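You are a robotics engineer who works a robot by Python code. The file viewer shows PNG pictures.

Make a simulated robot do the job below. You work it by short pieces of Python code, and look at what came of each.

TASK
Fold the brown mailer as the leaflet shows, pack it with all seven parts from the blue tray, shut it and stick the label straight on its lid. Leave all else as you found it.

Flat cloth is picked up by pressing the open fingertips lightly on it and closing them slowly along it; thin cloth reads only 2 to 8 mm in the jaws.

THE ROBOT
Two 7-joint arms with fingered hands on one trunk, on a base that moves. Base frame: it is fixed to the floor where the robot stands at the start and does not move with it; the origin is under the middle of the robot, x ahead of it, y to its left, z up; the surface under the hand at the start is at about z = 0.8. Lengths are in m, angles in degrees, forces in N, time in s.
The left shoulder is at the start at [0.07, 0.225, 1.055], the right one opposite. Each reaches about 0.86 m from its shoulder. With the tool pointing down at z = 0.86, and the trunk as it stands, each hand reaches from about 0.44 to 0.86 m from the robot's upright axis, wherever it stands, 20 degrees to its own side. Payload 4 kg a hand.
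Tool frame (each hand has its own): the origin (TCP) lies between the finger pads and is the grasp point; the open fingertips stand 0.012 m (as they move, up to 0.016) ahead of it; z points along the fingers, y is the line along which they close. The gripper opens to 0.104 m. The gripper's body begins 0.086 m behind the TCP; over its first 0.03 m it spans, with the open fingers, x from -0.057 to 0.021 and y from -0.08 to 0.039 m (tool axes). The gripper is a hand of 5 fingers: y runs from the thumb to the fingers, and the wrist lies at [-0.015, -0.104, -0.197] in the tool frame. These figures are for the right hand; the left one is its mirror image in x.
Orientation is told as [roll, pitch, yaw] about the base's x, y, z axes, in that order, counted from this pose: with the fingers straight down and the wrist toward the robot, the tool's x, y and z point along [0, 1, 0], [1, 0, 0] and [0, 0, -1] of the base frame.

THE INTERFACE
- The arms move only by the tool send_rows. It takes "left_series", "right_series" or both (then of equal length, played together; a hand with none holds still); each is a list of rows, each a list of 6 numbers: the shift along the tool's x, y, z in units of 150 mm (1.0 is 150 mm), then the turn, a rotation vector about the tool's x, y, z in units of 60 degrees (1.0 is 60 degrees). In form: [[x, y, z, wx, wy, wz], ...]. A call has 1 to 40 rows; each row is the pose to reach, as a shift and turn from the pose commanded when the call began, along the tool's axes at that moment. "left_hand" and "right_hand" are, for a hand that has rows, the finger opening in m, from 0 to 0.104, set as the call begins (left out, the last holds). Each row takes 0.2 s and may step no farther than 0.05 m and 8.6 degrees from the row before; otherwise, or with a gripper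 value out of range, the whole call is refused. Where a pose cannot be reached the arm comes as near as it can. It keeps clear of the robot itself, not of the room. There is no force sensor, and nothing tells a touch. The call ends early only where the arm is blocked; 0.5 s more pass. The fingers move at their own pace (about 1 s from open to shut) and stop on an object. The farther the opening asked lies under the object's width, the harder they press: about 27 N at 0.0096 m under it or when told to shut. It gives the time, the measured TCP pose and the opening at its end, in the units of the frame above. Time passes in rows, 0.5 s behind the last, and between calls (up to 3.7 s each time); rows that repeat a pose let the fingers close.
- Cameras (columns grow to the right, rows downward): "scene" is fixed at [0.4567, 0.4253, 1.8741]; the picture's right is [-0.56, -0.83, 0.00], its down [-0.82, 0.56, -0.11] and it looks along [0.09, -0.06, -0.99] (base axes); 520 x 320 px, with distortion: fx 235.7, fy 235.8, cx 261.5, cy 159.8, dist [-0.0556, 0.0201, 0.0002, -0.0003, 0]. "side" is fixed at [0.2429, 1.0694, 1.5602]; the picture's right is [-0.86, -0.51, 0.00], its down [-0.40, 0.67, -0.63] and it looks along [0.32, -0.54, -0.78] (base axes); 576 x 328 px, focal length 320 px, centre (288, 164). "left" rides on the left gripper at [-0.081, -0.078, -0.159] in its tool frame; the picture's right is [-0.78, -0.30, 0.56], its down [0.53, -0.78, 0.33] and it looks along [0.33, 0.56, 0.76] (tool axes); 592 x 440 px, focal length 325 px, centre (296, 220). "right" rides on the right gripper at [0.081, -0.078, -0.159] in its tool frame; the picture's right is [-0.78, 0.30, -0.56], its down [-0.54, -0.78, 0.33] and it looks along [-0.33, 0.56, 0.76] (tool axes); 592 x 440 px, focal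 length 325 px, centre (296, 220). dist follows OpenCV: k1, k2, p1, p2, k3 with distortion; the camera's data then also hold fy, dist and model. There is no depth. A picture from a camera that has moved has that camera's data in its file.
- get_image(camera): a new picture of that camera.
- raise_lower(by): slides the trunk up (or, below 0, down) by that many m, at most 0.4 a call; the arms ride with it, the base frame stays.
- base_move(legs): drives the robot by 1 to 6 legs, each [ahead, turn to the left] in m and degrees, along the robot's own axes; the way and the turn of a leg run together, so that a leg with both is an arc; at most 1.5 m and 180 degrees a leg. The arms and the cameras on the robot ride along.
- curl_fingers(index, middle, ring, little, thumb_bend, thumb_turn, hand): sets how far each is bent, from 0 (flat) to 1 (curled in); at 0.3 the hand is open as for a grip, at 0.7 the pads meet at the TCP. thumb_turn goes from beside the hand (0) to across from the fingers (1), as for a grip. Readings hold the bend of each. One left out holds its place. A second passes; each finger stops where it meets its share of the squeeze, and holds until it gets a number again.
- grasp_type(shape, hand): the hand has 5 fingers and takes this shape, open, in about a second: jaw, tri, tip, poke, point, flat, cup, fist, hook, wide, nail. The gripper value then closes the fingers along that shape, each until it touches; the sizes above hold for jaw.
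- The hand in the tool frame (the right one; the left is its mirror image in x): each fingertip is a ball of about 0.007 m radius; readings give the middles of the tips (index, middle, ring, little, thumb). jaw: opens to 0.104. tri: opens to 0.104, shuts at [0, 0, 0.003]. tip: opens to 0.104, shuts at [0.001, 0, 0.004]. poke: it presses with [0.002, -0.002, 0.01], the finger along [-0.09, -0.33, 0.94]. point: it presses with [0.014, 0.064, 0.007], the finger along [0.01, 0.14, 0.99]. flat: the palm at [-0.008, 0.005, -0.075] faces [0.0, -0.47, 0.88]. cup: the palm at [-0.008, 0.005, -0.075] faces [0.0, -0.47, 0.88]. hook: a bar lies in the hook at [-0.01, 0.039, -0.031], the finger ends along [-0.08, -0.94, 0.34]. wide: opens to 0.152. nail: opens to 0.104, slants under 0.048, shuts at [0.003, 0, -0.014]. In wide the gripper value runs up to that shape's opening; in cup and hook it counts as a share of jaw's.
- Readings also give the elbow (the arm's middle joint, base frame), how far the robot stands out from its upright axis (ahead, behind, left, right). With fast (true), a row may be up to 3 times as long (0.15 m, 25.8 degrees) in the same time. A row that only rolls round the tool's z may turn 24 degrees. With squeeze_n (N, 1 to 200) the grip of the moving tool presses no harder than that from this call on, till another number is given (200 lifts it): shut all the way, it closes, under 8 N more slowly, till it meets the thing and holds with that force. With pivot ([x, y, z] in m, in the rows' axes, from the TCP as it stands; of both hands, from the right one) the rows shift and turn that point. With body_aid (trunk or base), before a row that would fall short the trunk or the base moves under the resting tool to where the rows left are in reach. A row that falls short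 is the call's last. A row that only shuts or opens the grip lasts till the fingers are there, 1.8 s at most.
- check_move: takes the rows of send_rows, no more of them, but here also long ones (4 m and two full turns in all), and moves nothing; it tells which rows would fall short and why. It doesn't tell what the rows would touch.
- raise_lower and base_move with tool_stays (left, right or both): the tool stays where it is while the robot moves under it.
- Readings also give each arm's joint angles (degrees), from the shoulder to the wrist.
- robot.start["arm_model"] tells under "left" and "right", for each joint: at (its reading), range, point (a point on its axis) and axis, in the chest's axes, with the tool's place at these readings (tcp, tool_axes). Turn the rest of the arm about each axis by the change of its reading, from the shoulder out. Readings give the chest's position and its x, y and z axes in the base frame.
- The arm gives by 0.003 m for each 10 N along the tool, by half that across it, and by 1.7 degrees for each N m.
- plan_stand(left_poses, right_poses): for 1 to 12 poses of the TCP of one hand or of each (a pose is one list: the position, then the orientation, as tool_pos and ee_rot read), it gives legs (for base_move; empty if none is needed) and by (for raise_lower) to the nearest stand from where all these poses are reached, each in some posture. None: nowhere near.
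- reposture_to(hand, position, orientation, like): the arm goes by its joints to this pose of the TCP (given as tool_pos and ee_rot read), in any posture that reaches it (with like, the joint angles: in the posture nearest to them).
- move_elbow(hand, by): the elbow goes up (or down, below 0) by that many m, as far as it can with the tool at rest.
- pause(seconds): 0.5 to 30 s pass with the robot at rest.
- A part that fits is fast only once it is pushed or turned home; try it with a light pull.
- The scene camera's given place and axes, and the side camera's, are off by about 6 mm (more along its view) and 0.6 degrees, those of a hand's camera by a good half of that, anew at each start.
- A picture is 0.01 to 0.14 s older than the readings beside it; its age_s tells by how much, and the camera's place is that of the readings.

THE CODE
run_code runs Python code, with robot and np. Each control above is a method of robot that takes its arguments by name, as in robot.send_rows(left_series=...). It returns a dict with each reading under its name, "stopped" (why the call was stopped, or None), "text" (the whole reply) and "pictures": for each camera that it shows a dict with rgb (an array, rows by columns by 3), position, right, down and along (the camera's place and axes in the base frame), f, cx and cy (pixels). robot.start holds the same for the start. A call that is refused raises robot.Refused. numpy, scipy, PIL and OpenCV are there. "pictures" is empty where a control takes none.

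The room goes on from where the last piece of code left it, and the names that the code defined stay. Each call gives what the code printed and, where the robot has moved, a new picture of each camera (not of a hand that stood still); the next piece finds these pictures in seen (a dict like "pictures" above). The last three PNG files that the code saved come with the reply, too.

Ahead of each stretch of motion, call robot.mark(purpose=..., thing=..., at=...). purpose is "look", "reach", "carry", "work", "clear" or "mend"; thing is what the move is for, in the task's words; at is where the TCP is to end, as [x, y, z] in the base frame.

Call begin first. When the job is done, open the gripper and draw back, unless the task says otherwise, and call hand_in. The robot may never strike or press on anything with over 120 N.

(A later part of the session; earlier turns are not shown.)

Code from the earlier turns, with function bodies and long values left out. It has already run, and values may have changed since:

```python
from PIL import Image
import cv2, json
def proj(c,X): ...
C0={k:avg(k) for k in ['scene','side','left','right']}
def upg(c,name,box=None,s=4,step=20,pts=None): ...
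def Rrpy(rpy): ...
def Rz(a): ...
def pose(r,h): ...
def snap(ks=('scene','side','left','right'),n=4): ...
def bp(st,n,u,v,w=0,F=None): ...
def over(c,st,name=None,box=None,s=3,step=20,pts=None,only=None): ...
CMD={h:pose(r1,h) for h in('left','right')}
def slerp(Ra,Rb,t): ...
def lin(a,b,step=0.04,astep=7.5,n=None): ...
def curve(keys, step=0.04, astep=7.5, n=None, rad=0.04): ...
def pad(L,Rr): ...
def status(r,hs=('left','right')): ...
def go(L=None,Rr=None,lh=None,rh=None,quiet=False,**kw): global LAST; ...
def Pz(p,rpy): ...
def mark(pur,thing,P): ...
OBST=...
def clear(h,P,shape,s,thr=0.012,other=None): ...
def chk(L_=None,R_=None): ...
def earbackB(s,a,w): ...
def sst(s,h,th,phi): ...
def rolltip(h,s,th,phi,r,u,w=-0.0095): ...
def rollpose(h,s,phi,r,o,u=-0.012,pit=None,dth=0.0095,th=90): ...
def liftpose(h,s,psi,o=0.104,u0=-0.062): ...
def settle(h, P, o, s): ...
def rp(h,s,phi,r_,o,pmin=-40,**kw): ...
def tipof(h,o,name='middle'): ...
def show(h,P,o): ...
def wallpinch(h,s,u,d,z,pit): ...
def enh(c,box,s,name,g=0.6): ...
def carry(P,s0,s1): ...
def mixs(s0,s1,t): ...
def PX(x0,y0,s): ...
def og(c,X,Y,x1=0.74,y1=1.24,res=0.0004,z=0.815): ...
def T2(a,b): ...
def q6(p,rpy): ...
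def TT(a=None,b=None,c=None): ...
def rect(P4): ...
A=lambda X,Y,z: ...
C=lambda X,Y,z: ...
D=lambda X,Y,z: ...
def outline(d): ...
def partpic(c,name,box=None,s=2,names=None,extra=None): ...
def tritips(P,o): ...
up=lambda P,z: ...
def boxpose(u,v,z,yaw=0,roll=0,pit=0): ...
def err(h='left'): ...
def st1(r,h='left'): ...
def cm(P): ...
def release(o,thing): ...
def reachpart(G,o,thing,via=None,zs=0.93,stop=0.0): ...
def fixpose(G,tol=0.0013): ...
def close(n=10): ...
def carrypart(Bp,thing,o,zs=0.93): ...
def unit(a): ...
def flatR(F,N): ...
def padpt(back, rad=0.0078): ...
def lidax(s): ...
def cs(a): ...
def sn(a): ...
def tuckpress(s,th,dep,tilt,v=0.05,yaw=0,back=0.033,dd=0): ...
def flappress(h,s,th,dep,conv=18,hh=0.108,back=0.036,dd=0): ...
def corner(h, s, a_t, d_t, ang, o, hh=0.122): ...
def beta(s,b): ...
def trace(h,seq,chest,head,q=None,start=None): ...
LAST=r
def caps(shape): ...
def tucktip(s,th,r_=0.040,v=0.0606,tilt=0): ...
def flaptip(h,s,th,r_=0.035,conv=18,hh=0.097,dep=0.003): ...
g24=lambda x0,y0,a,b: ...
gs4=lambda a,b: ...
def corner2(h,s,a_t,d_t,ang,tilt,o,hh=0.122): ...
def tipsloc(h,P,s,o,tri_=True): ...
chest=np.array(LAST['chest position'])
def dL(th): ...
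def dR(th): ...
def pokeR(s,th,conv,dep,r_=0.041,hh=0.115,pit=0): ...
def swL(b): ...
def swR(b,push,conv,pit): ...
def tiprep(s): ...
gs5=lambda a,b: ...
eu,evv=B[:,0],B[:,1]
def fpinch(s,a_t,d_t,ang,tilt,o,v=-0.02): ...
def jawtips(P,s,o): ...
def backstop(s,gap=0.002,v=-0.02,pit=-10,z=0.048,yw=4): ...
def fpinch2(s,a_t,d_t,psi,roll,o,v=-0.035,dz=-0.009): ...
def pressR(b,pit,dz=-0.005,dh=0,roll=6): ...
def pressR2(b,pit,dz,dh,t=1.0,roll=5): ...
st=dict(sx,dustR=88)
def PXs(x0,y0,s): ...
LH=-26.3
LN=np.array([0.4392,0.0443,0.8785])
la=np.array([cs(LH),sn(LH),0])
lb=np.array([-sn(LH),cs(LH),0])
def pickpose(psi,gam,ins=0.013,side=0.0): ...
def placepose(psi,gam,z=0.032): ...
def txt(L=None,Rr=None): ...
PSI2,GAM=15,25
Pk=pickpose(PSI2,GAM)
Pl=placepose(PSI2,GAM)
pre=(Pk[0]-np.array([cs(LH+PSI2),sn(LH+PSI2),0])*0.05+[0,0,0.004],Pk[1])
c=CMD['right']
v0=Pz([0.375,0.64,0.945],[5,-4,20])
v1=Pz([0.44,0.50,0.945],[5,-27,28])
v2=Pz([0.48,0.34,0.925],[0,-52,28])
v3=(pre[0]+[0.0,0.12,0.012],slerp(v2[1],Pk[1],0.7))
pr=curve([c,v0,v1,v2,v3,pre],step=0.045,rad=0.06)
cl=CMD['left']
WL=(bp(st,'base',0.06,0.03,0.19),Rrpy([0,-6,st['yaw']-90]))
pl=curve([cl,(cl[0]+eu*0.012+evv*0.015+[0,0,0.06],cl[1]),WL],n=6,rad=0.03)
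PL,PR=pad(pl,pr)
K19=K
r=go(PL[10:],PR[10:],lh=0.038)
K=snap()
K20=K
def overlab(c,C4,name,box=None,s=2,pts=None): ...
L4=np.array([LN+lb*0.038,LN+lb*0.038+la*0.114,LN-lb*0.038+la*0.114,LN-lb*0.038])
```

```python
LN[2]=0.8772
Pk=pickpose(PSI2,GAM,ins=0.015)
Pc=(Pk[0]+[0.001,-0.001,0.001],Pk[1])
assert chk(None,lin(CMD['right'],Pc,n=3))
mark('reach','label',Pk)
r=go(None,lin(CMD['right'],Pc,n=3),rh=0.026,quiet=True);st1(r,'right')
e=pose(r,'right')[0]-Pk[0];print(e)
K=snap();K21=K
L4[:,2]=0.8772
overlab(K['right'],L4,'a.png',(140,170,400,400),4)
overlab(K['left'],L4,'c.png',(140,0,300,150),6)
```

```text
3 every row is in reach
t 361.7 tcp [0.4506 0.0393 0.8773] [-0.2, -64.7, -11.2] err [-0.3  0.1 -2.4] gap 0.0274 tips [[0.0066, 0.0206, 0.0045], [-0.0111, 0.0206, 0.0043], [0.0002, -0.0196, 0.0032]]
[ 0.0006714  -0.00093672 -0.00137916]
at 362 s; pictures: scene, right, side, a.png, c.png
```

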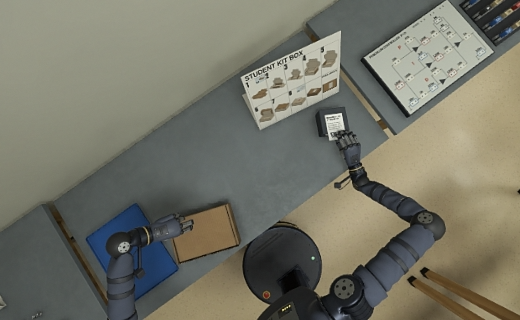

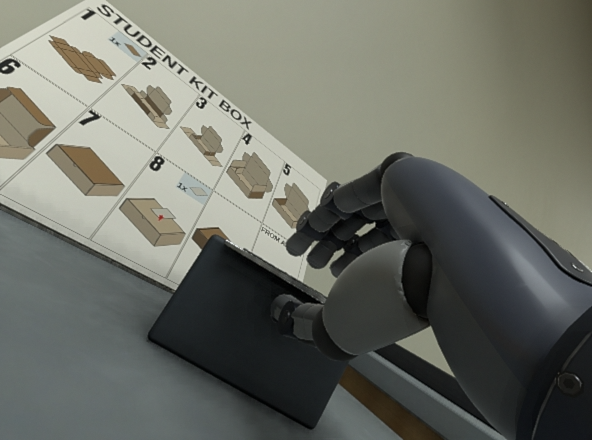

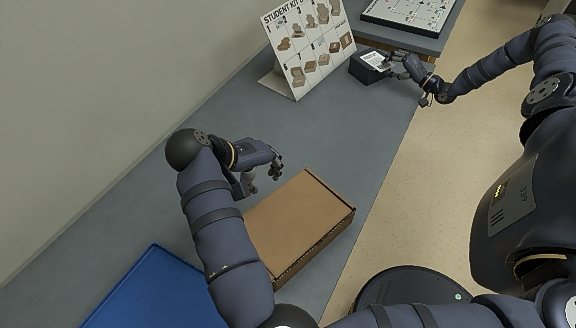

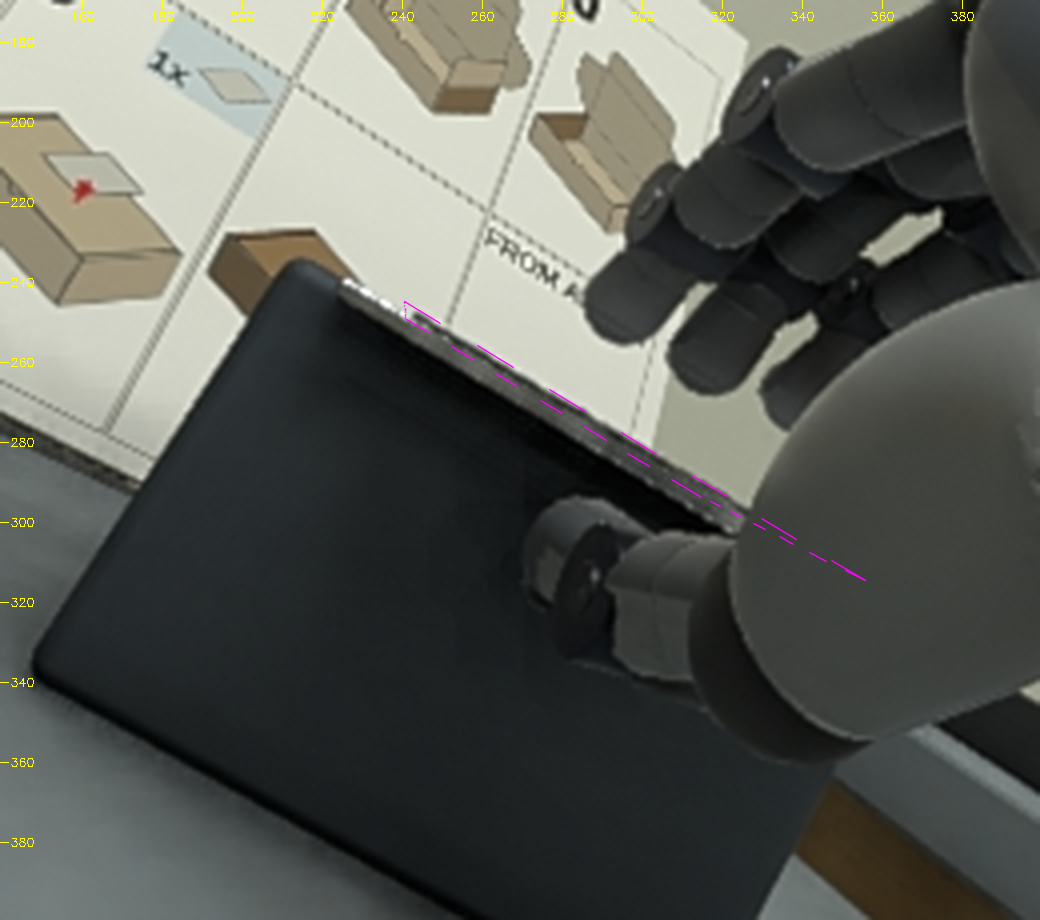

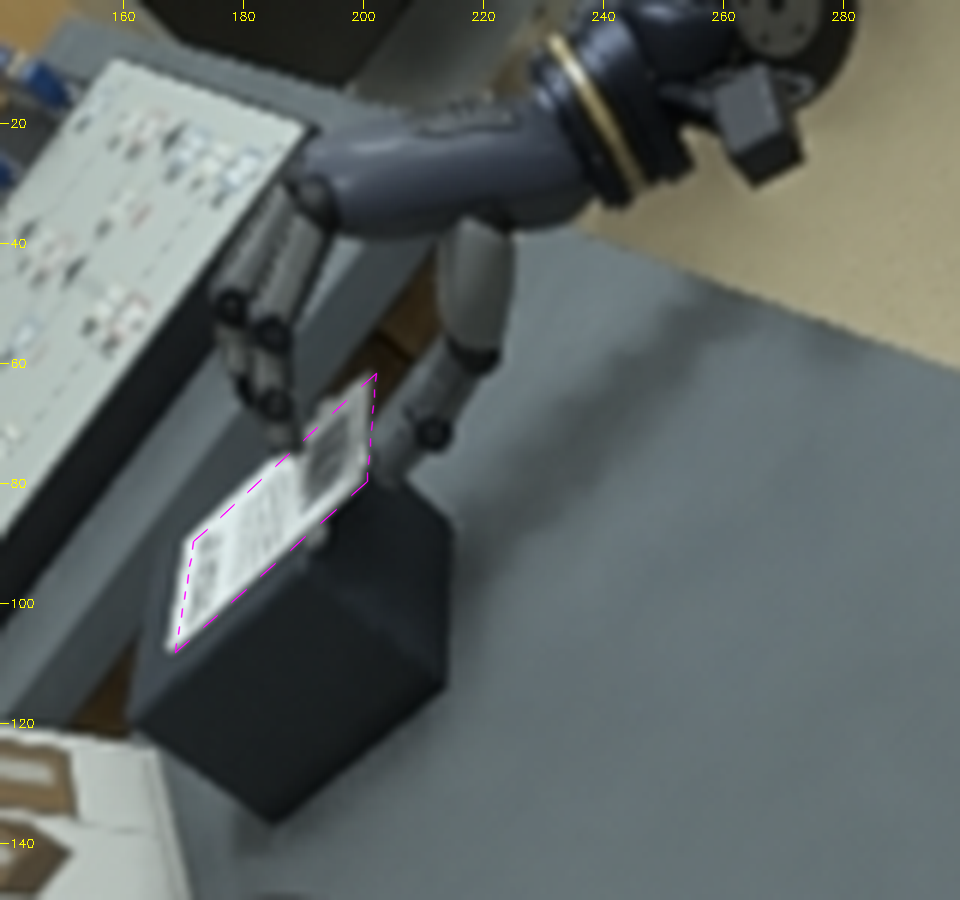

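```python
r=go(None,[CMD['right']],rh=0.0,squeeze_n=15,quiet=True);st1(r,'right');print(r['right_fingertips'])
K=snap();K22=K
overlab(K['right'],L4,'a.png',(140,170,400,400),4)
overlab(K['left'],L4,'c.png',(140,0,300,150),6)
overlab(K['side'],L4,'b.png',(335,20,455,120),8)
```

```text
t 363.8 tcp [0.4507 0.0402 0.879 ] [-0.4, -65.2, -11.0] err [-0.2  1.  -0.7] gap 0.0 tips [[0.0078, 0.0035, 0.0047], [-0.011, 0.0038, 0.0029], [0.0003, -0.0099, 0.0021]]
[[0.0078, 0.0035, 0.0047], [-0.011, 0.0038, 0.0029], [-0.0277, 0.002, 0.0009], [-0.0423, 0.0026, -0.0125], [0.0003, -0.0099, 0.0021]]
at 364 s; pictures: scene, right, side, a.png, c.png, b.png
```

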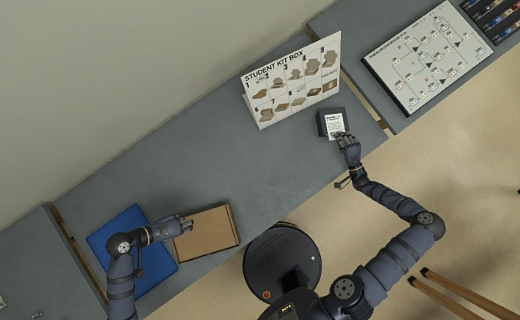

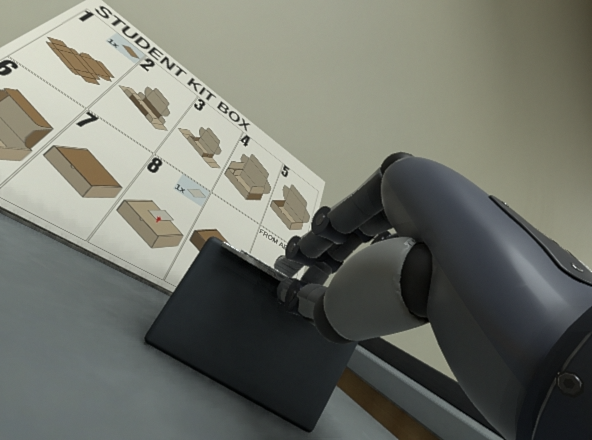

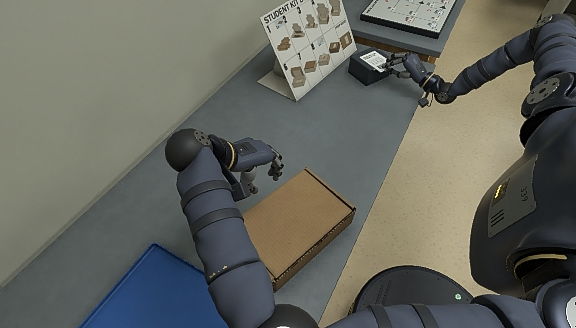

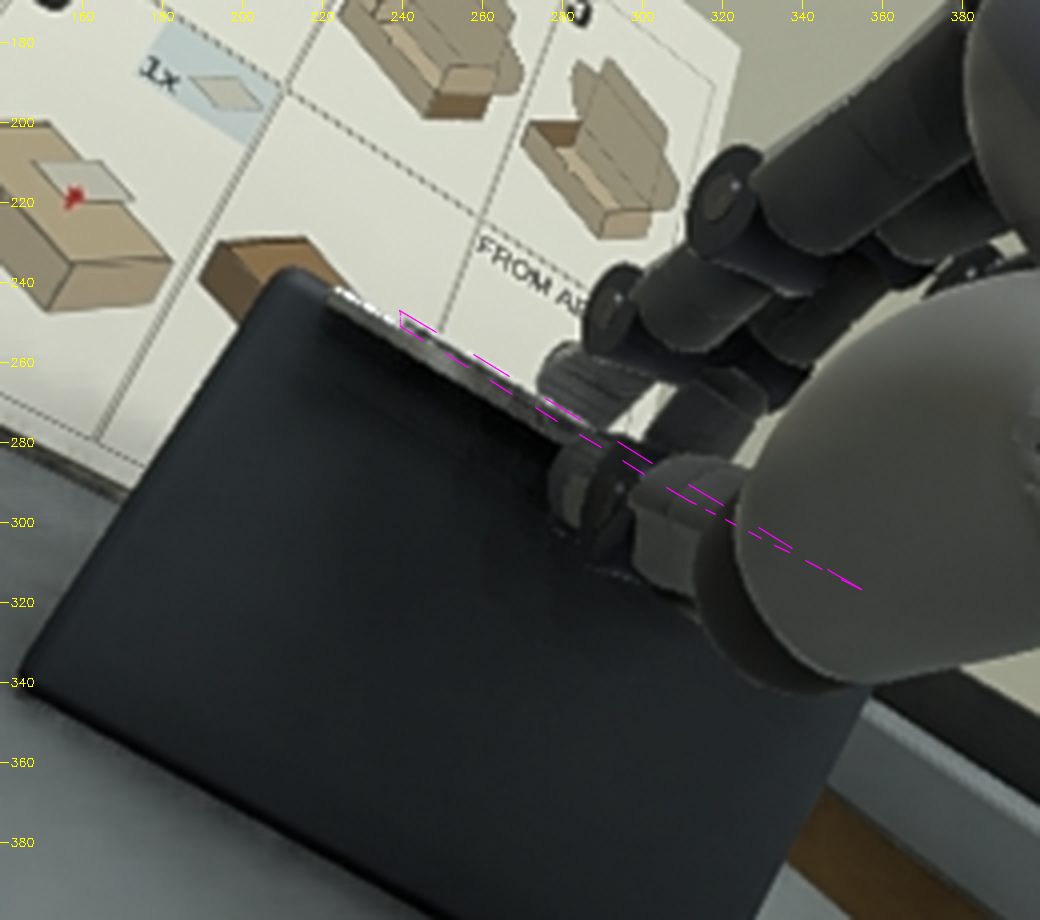

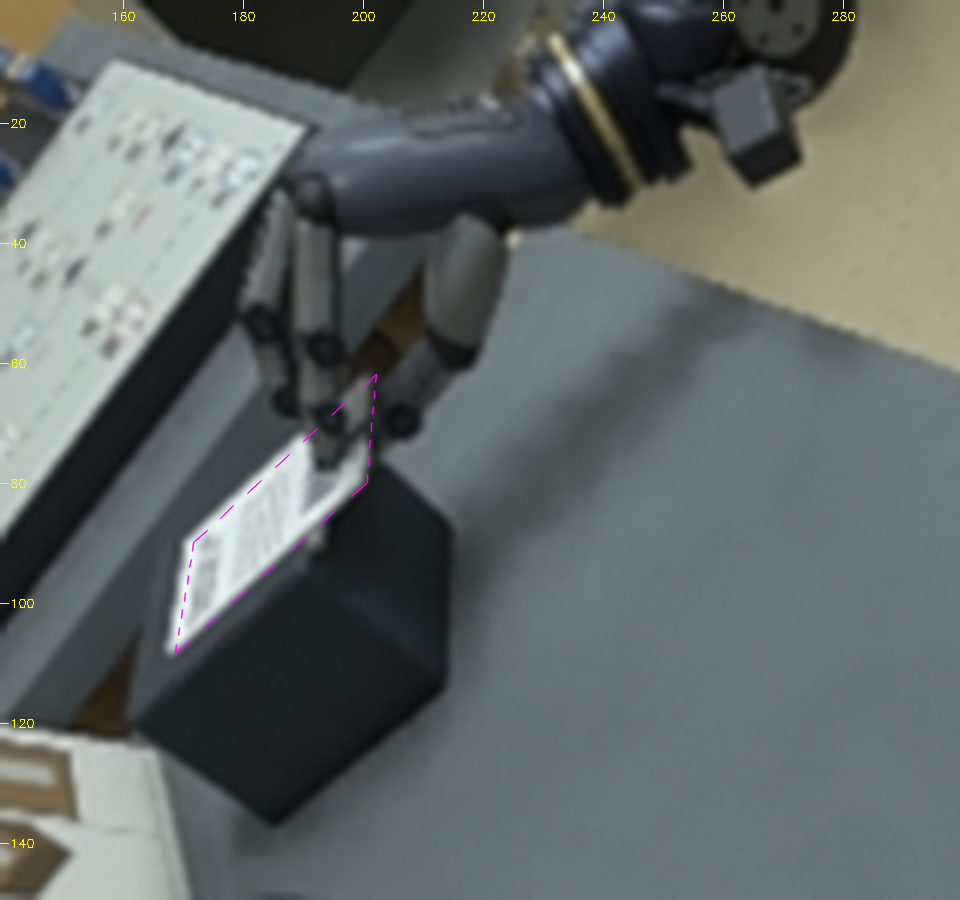

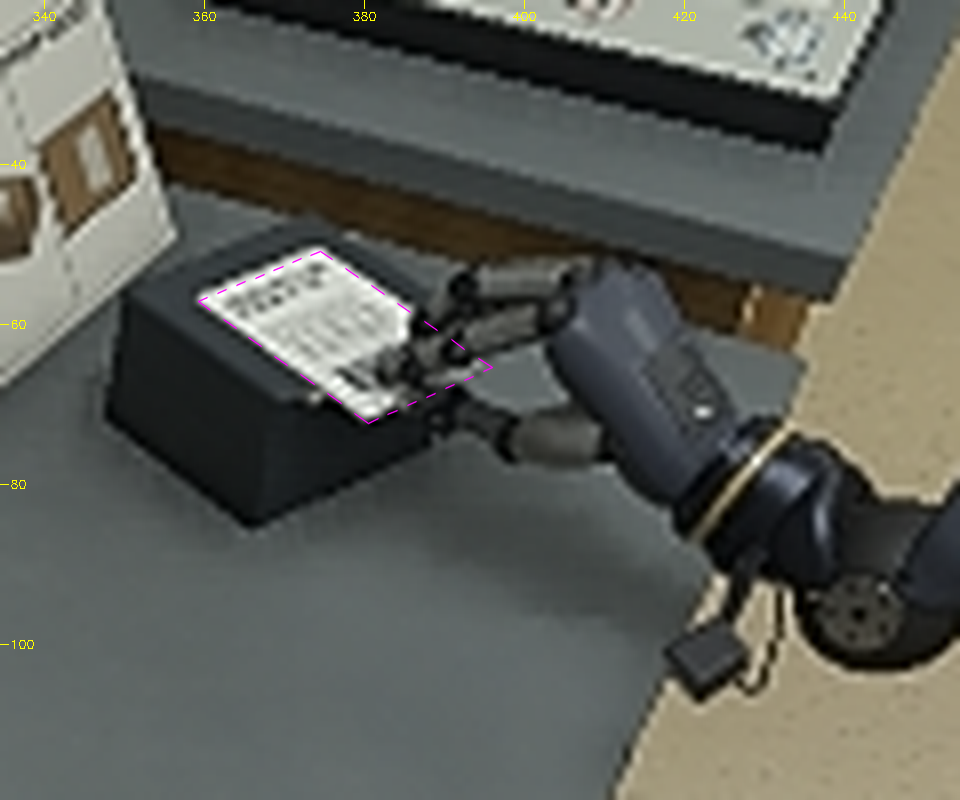

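```python
c=CMD['right'];Pg=pose(LAST,'right')
pr=[(c[0]-la*a+[0,0,b],c[1]) for a,b in((0.006,0.002),(0.016,0.007),(0.028,0.018))]
assert chk(None,pr)
mark('carry','label',Pl)
r=go(None,pr,quiet=True);st1(r,'right');print(r['right_fingertips'])
K=snap();K23=K
overlab(K['right'],L4,'a.png',(140,170,400,400),4)
overlab(K['left'],L4,'c.png',(140,0,300,150),6)
overlab(K['side'],L4,'b.png',(335,20,455,120),8)
```

```text
3 every row is in reach
t 364.9 tcp [0.4264 0.0514 0.8953] [-0.3, -64.9, -11.1] err [ 0.6 -0.2 -2.4] gap 0.0 tips [[0.0077, 0.0016, 0.0034], [-0.0098, 0.0041, 0.0033], [0.001, -0.0089, 0.0015]]
[[0.0077, 0.0016, 0.0034], [-0.0098, 0.0041, 0.0033], [-0.027, 0.0002, 0.0016], [-0.0423, 0.0026, -0.0125], [0.001, -0.0089, 0.0015]]
at 365 s; pictures: scene, right, side, a.png, c.png, b.png
```

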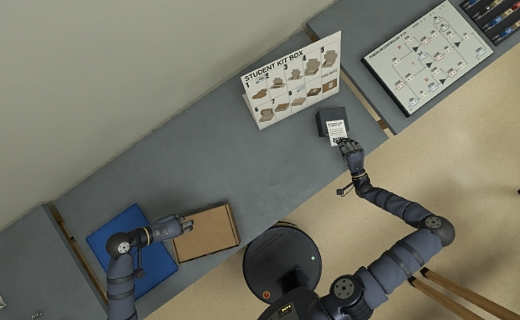

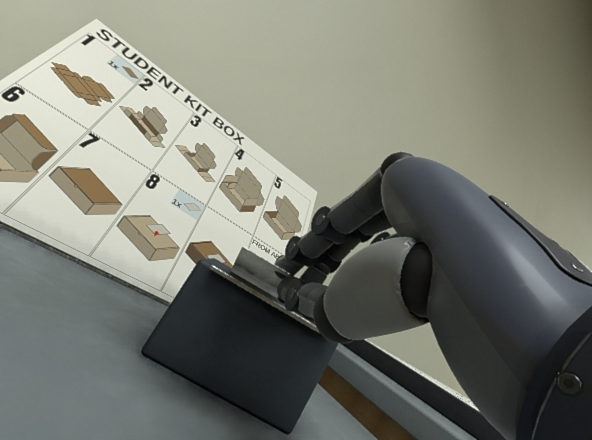

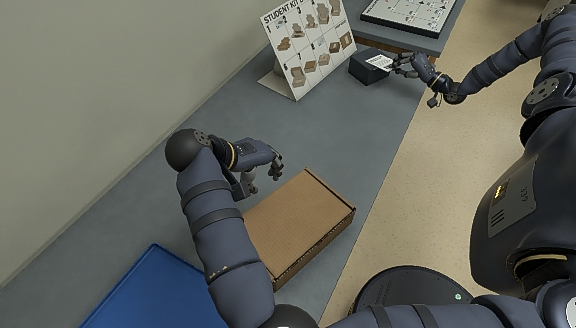

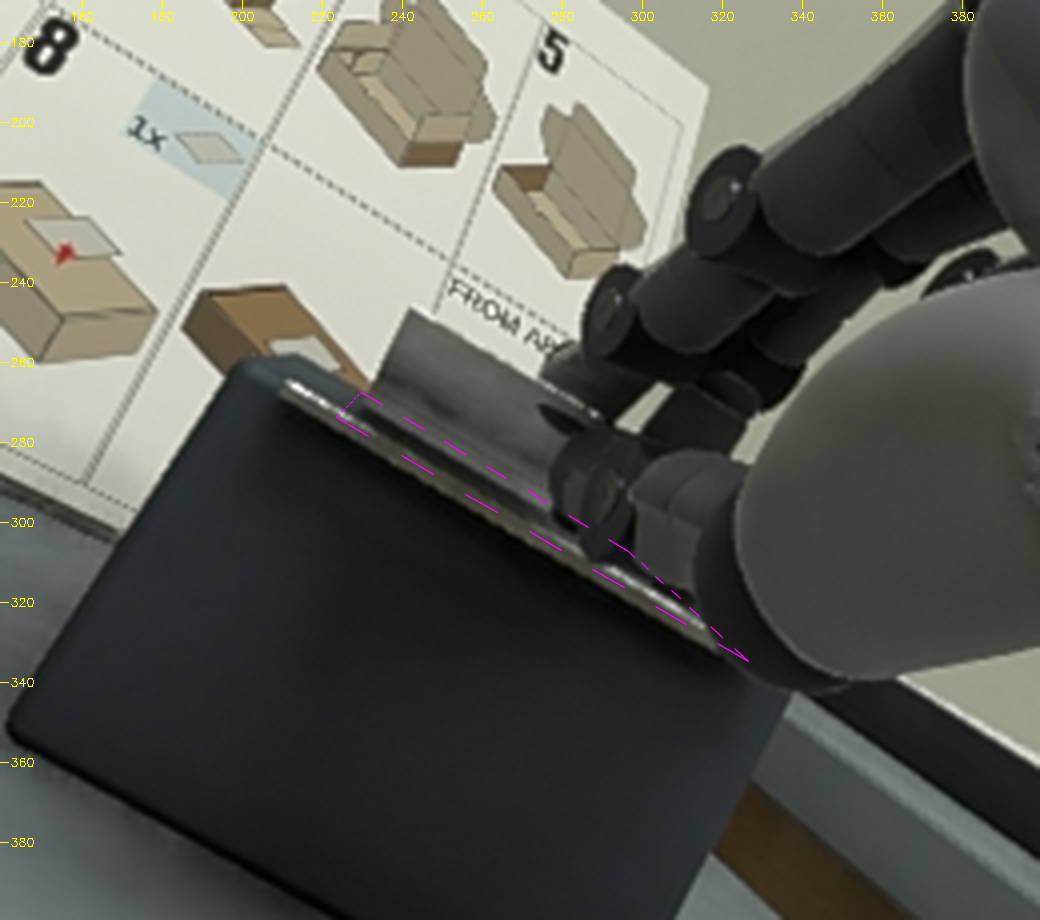

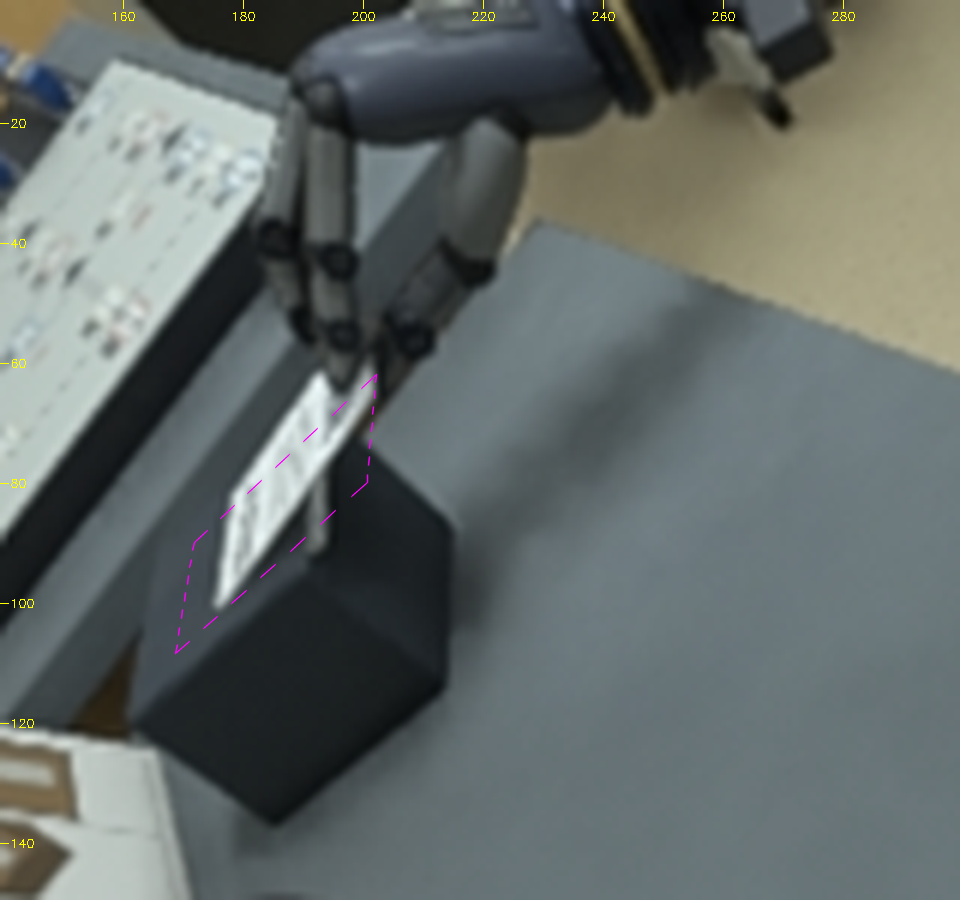

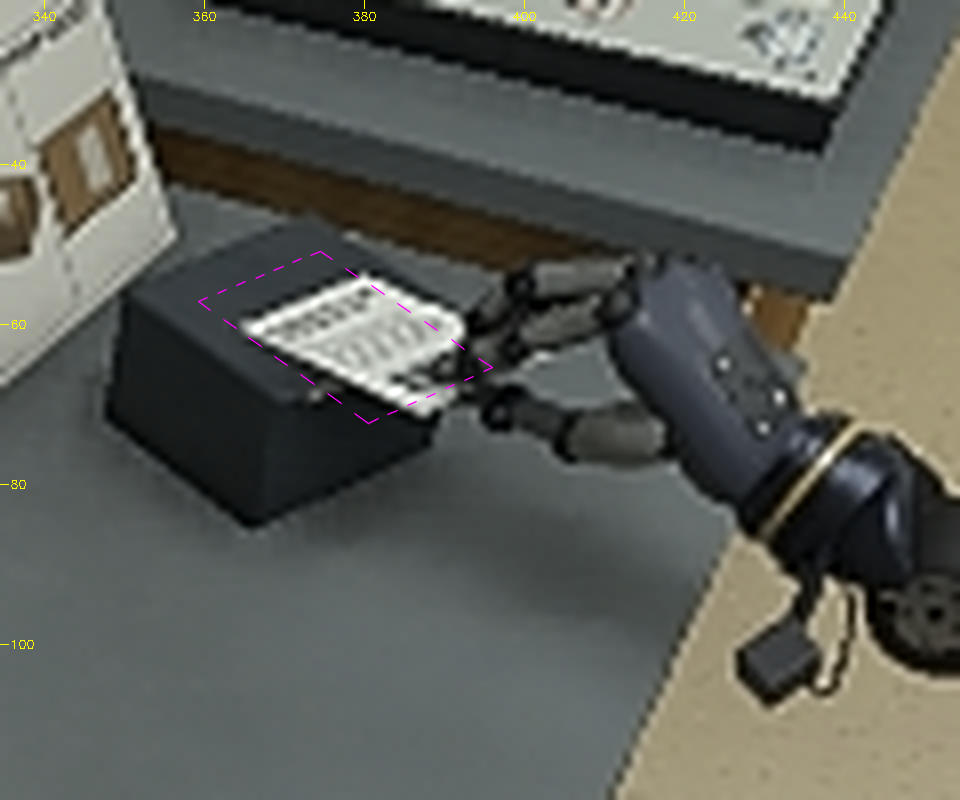

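```python
c=CMD['right']
Ph=up(placepose(PSI2,GAM),0.04)
pr=curve([c,(c[0]-la*0.012+[0,0,0.06],c[1]),(np.array([0.465,0.36,0.965]),Rz(12)@slerp(c[1],Ph[1],0.5)),(Ph[0]-evv*0.09+[0.03,0,0.008],Rz(5)@Ph[1]),Ph],step=0.045,rad=0.06)
T=trace('right',pr,chest,3.0)
for P,t in list(zip(pr,T))[::2]+[(pr[-1],T[-1])]: print(P[0].round(3),t[0],t[1],t[2],clear('right',P,0.0,st,0.025,other=('left',CMD['left'],('tri',0.038))))
print(len(pr),txt(None,pr+[placepose(PSI2,GAM)]))
```

```text
[0.419 0.059 0.94 ] [ 25. 102. -81. 108. -71. -71. 166.] 0.0 [0.03 0.07 1.19] 
[0.429 0.14  0.96 ] [ 26. 102. -78. 120. -70. -70. 155.] 0.0 [0.03 0.07 1.19] 
[0.443 0.226 0.962] [ 28.  96. -75. 127. -67. -68. 142.] 0.0 [0.04 0.06 1.15] 
[0.457 0.312 0.964] [ 31.  85. -73. 132. -63. -66. 127.] 0.0 [0.07 0.07 1.1 ] 
[0.454 0.399 0.965] [ 33.  72. -73. 136. -59. -69. 110.] 0.0 [0.11 0.09 1.04] 
[0.433 0.483 0.965] [ 33.  54. -76. 138. -59. -79.  92.] 0.0 [0.16 0.15 0.96] 
[0.411 0.568 0.966] [ 32.  34. -80. 134. -63. -87.  78.] 0.0 [0.19 0.23 0.9 ] 
[0.391 0.653 0.965] [ 32.  16. -83. 125. -68. -92.  70.] 0.0 [0.2  0.33 0.87] 
[0.385 0.74  0.958] [ 31.  -2. -85. 107. -72. -96.  69.] 0.0 [0.2  0.44 0.86] 
[0.385 0.74  0.958] [ 31.  -2. -85. 107. -72. -96.  69.] 0.0 [0.2  0.44 0.86] 
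17 every row is in reach
at 365 s; pictures: scene, side
```

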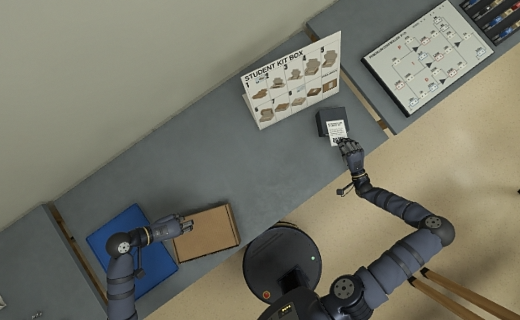

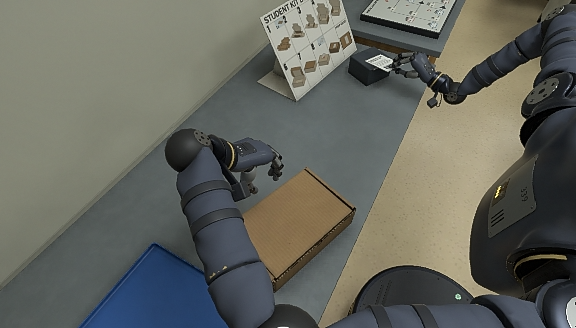

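```python
mark('carry','label',Pl)
r=go(None,pr,quiet=True);status(r,('right',));print(r['right_elbow'])
K=snap();K24=K
upg(K['left'],'a.png',(250,50,592,440),3)
upg(K['right'],'b.png',(100,150,420,440),3)
upg(K['side'],'c.png',(220,140,400,300),6)
```

```text
r tcp [0.3833 0.7364 0.9575] [0.1, -65.2, -2.2] err mm [-1.6 -3.2 -0.5] deg [ 0.  -0.2 -0. ] gap 0.0 q [30.3, -2.4, -84.5, 107.4, -73.2, -95.7, 68.4] 
   tips [[0.0069, 0.0028, 0.0045], [-0.0098, 0.0041, 0.0033], [-0.0272, -0.0004, 0.0003], [-0.0423, 0.0026, -0.0125], [0.0003, -0.0065, 0.002]]
t 368.8 stopped None chest [-0.0538, 0.6141, 1.1398]
[0.1966, 0.4374, 0.855]
at 369 s; pictures: scene, right, side, a.png, b.png, c.png
```

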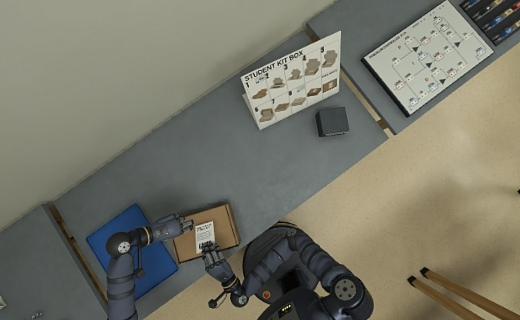

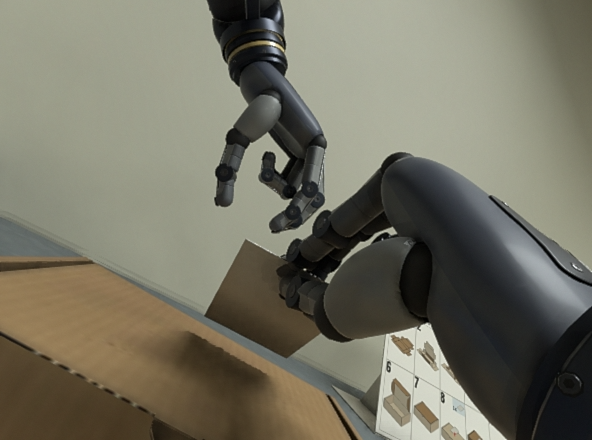

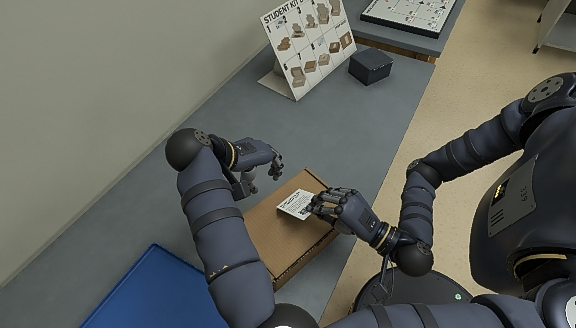

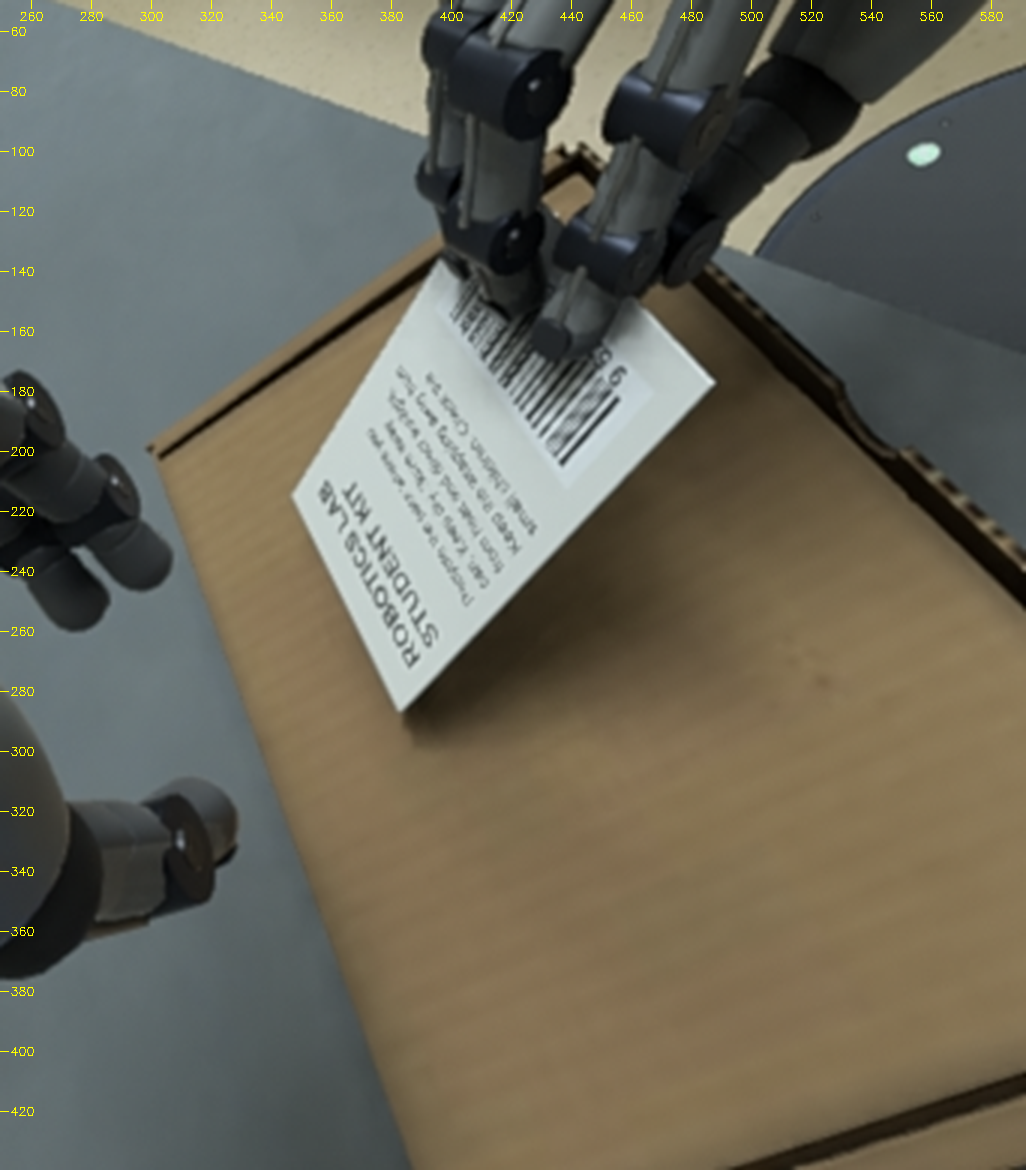

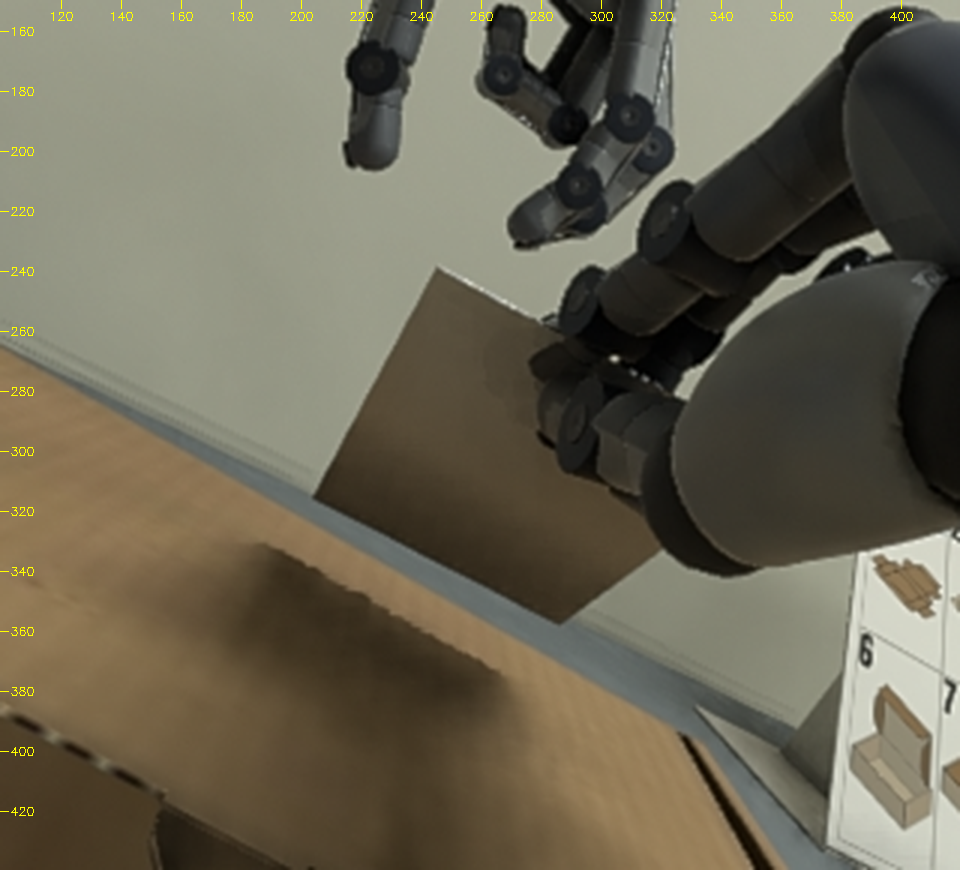

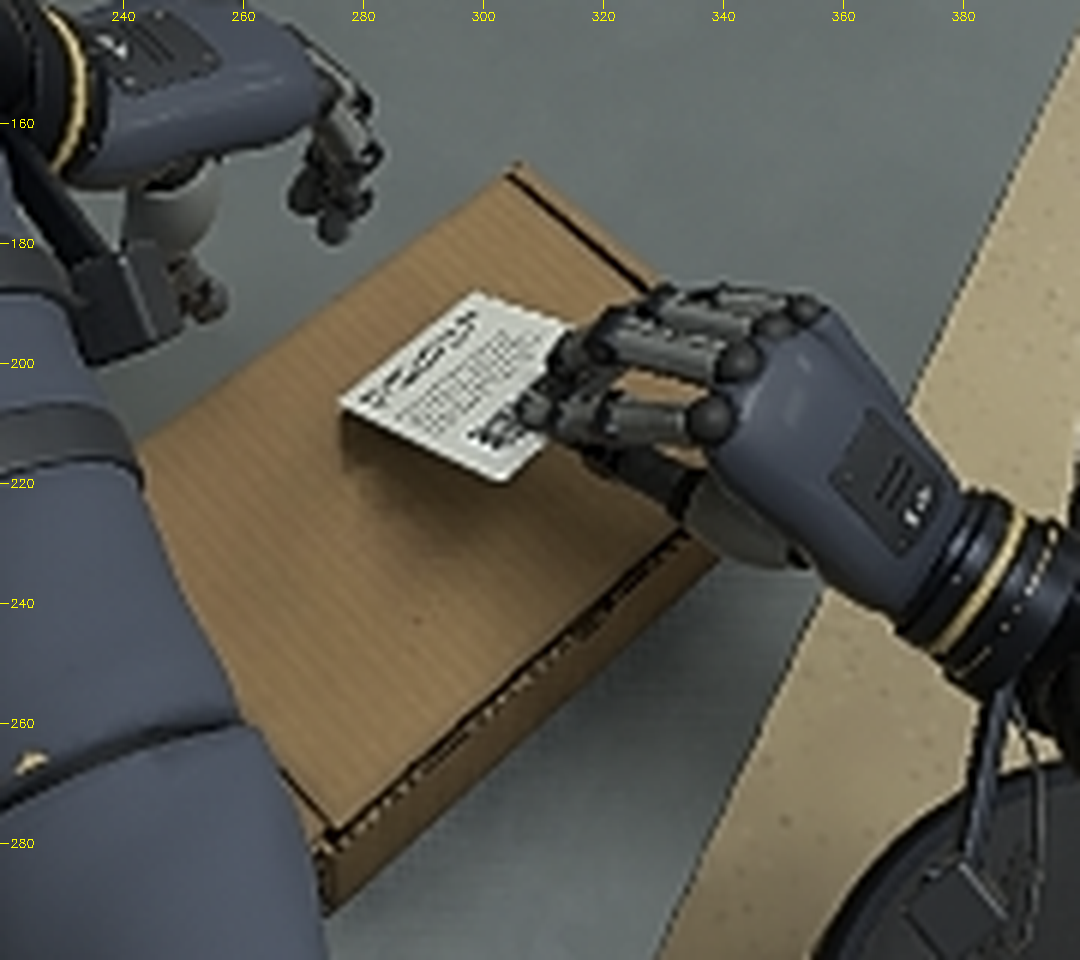

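```python
upg(C0['right'],'a.png',(230,195,350,315),9,step=10)
upg(K19['left'],'b.png',(120,110,165,150),22,step=10)
upg(K20['left'],'c.png',(280,80,592,440),3,step=20)
```

```text
at 369 s; pictures: a.png, b.png, c.png
```

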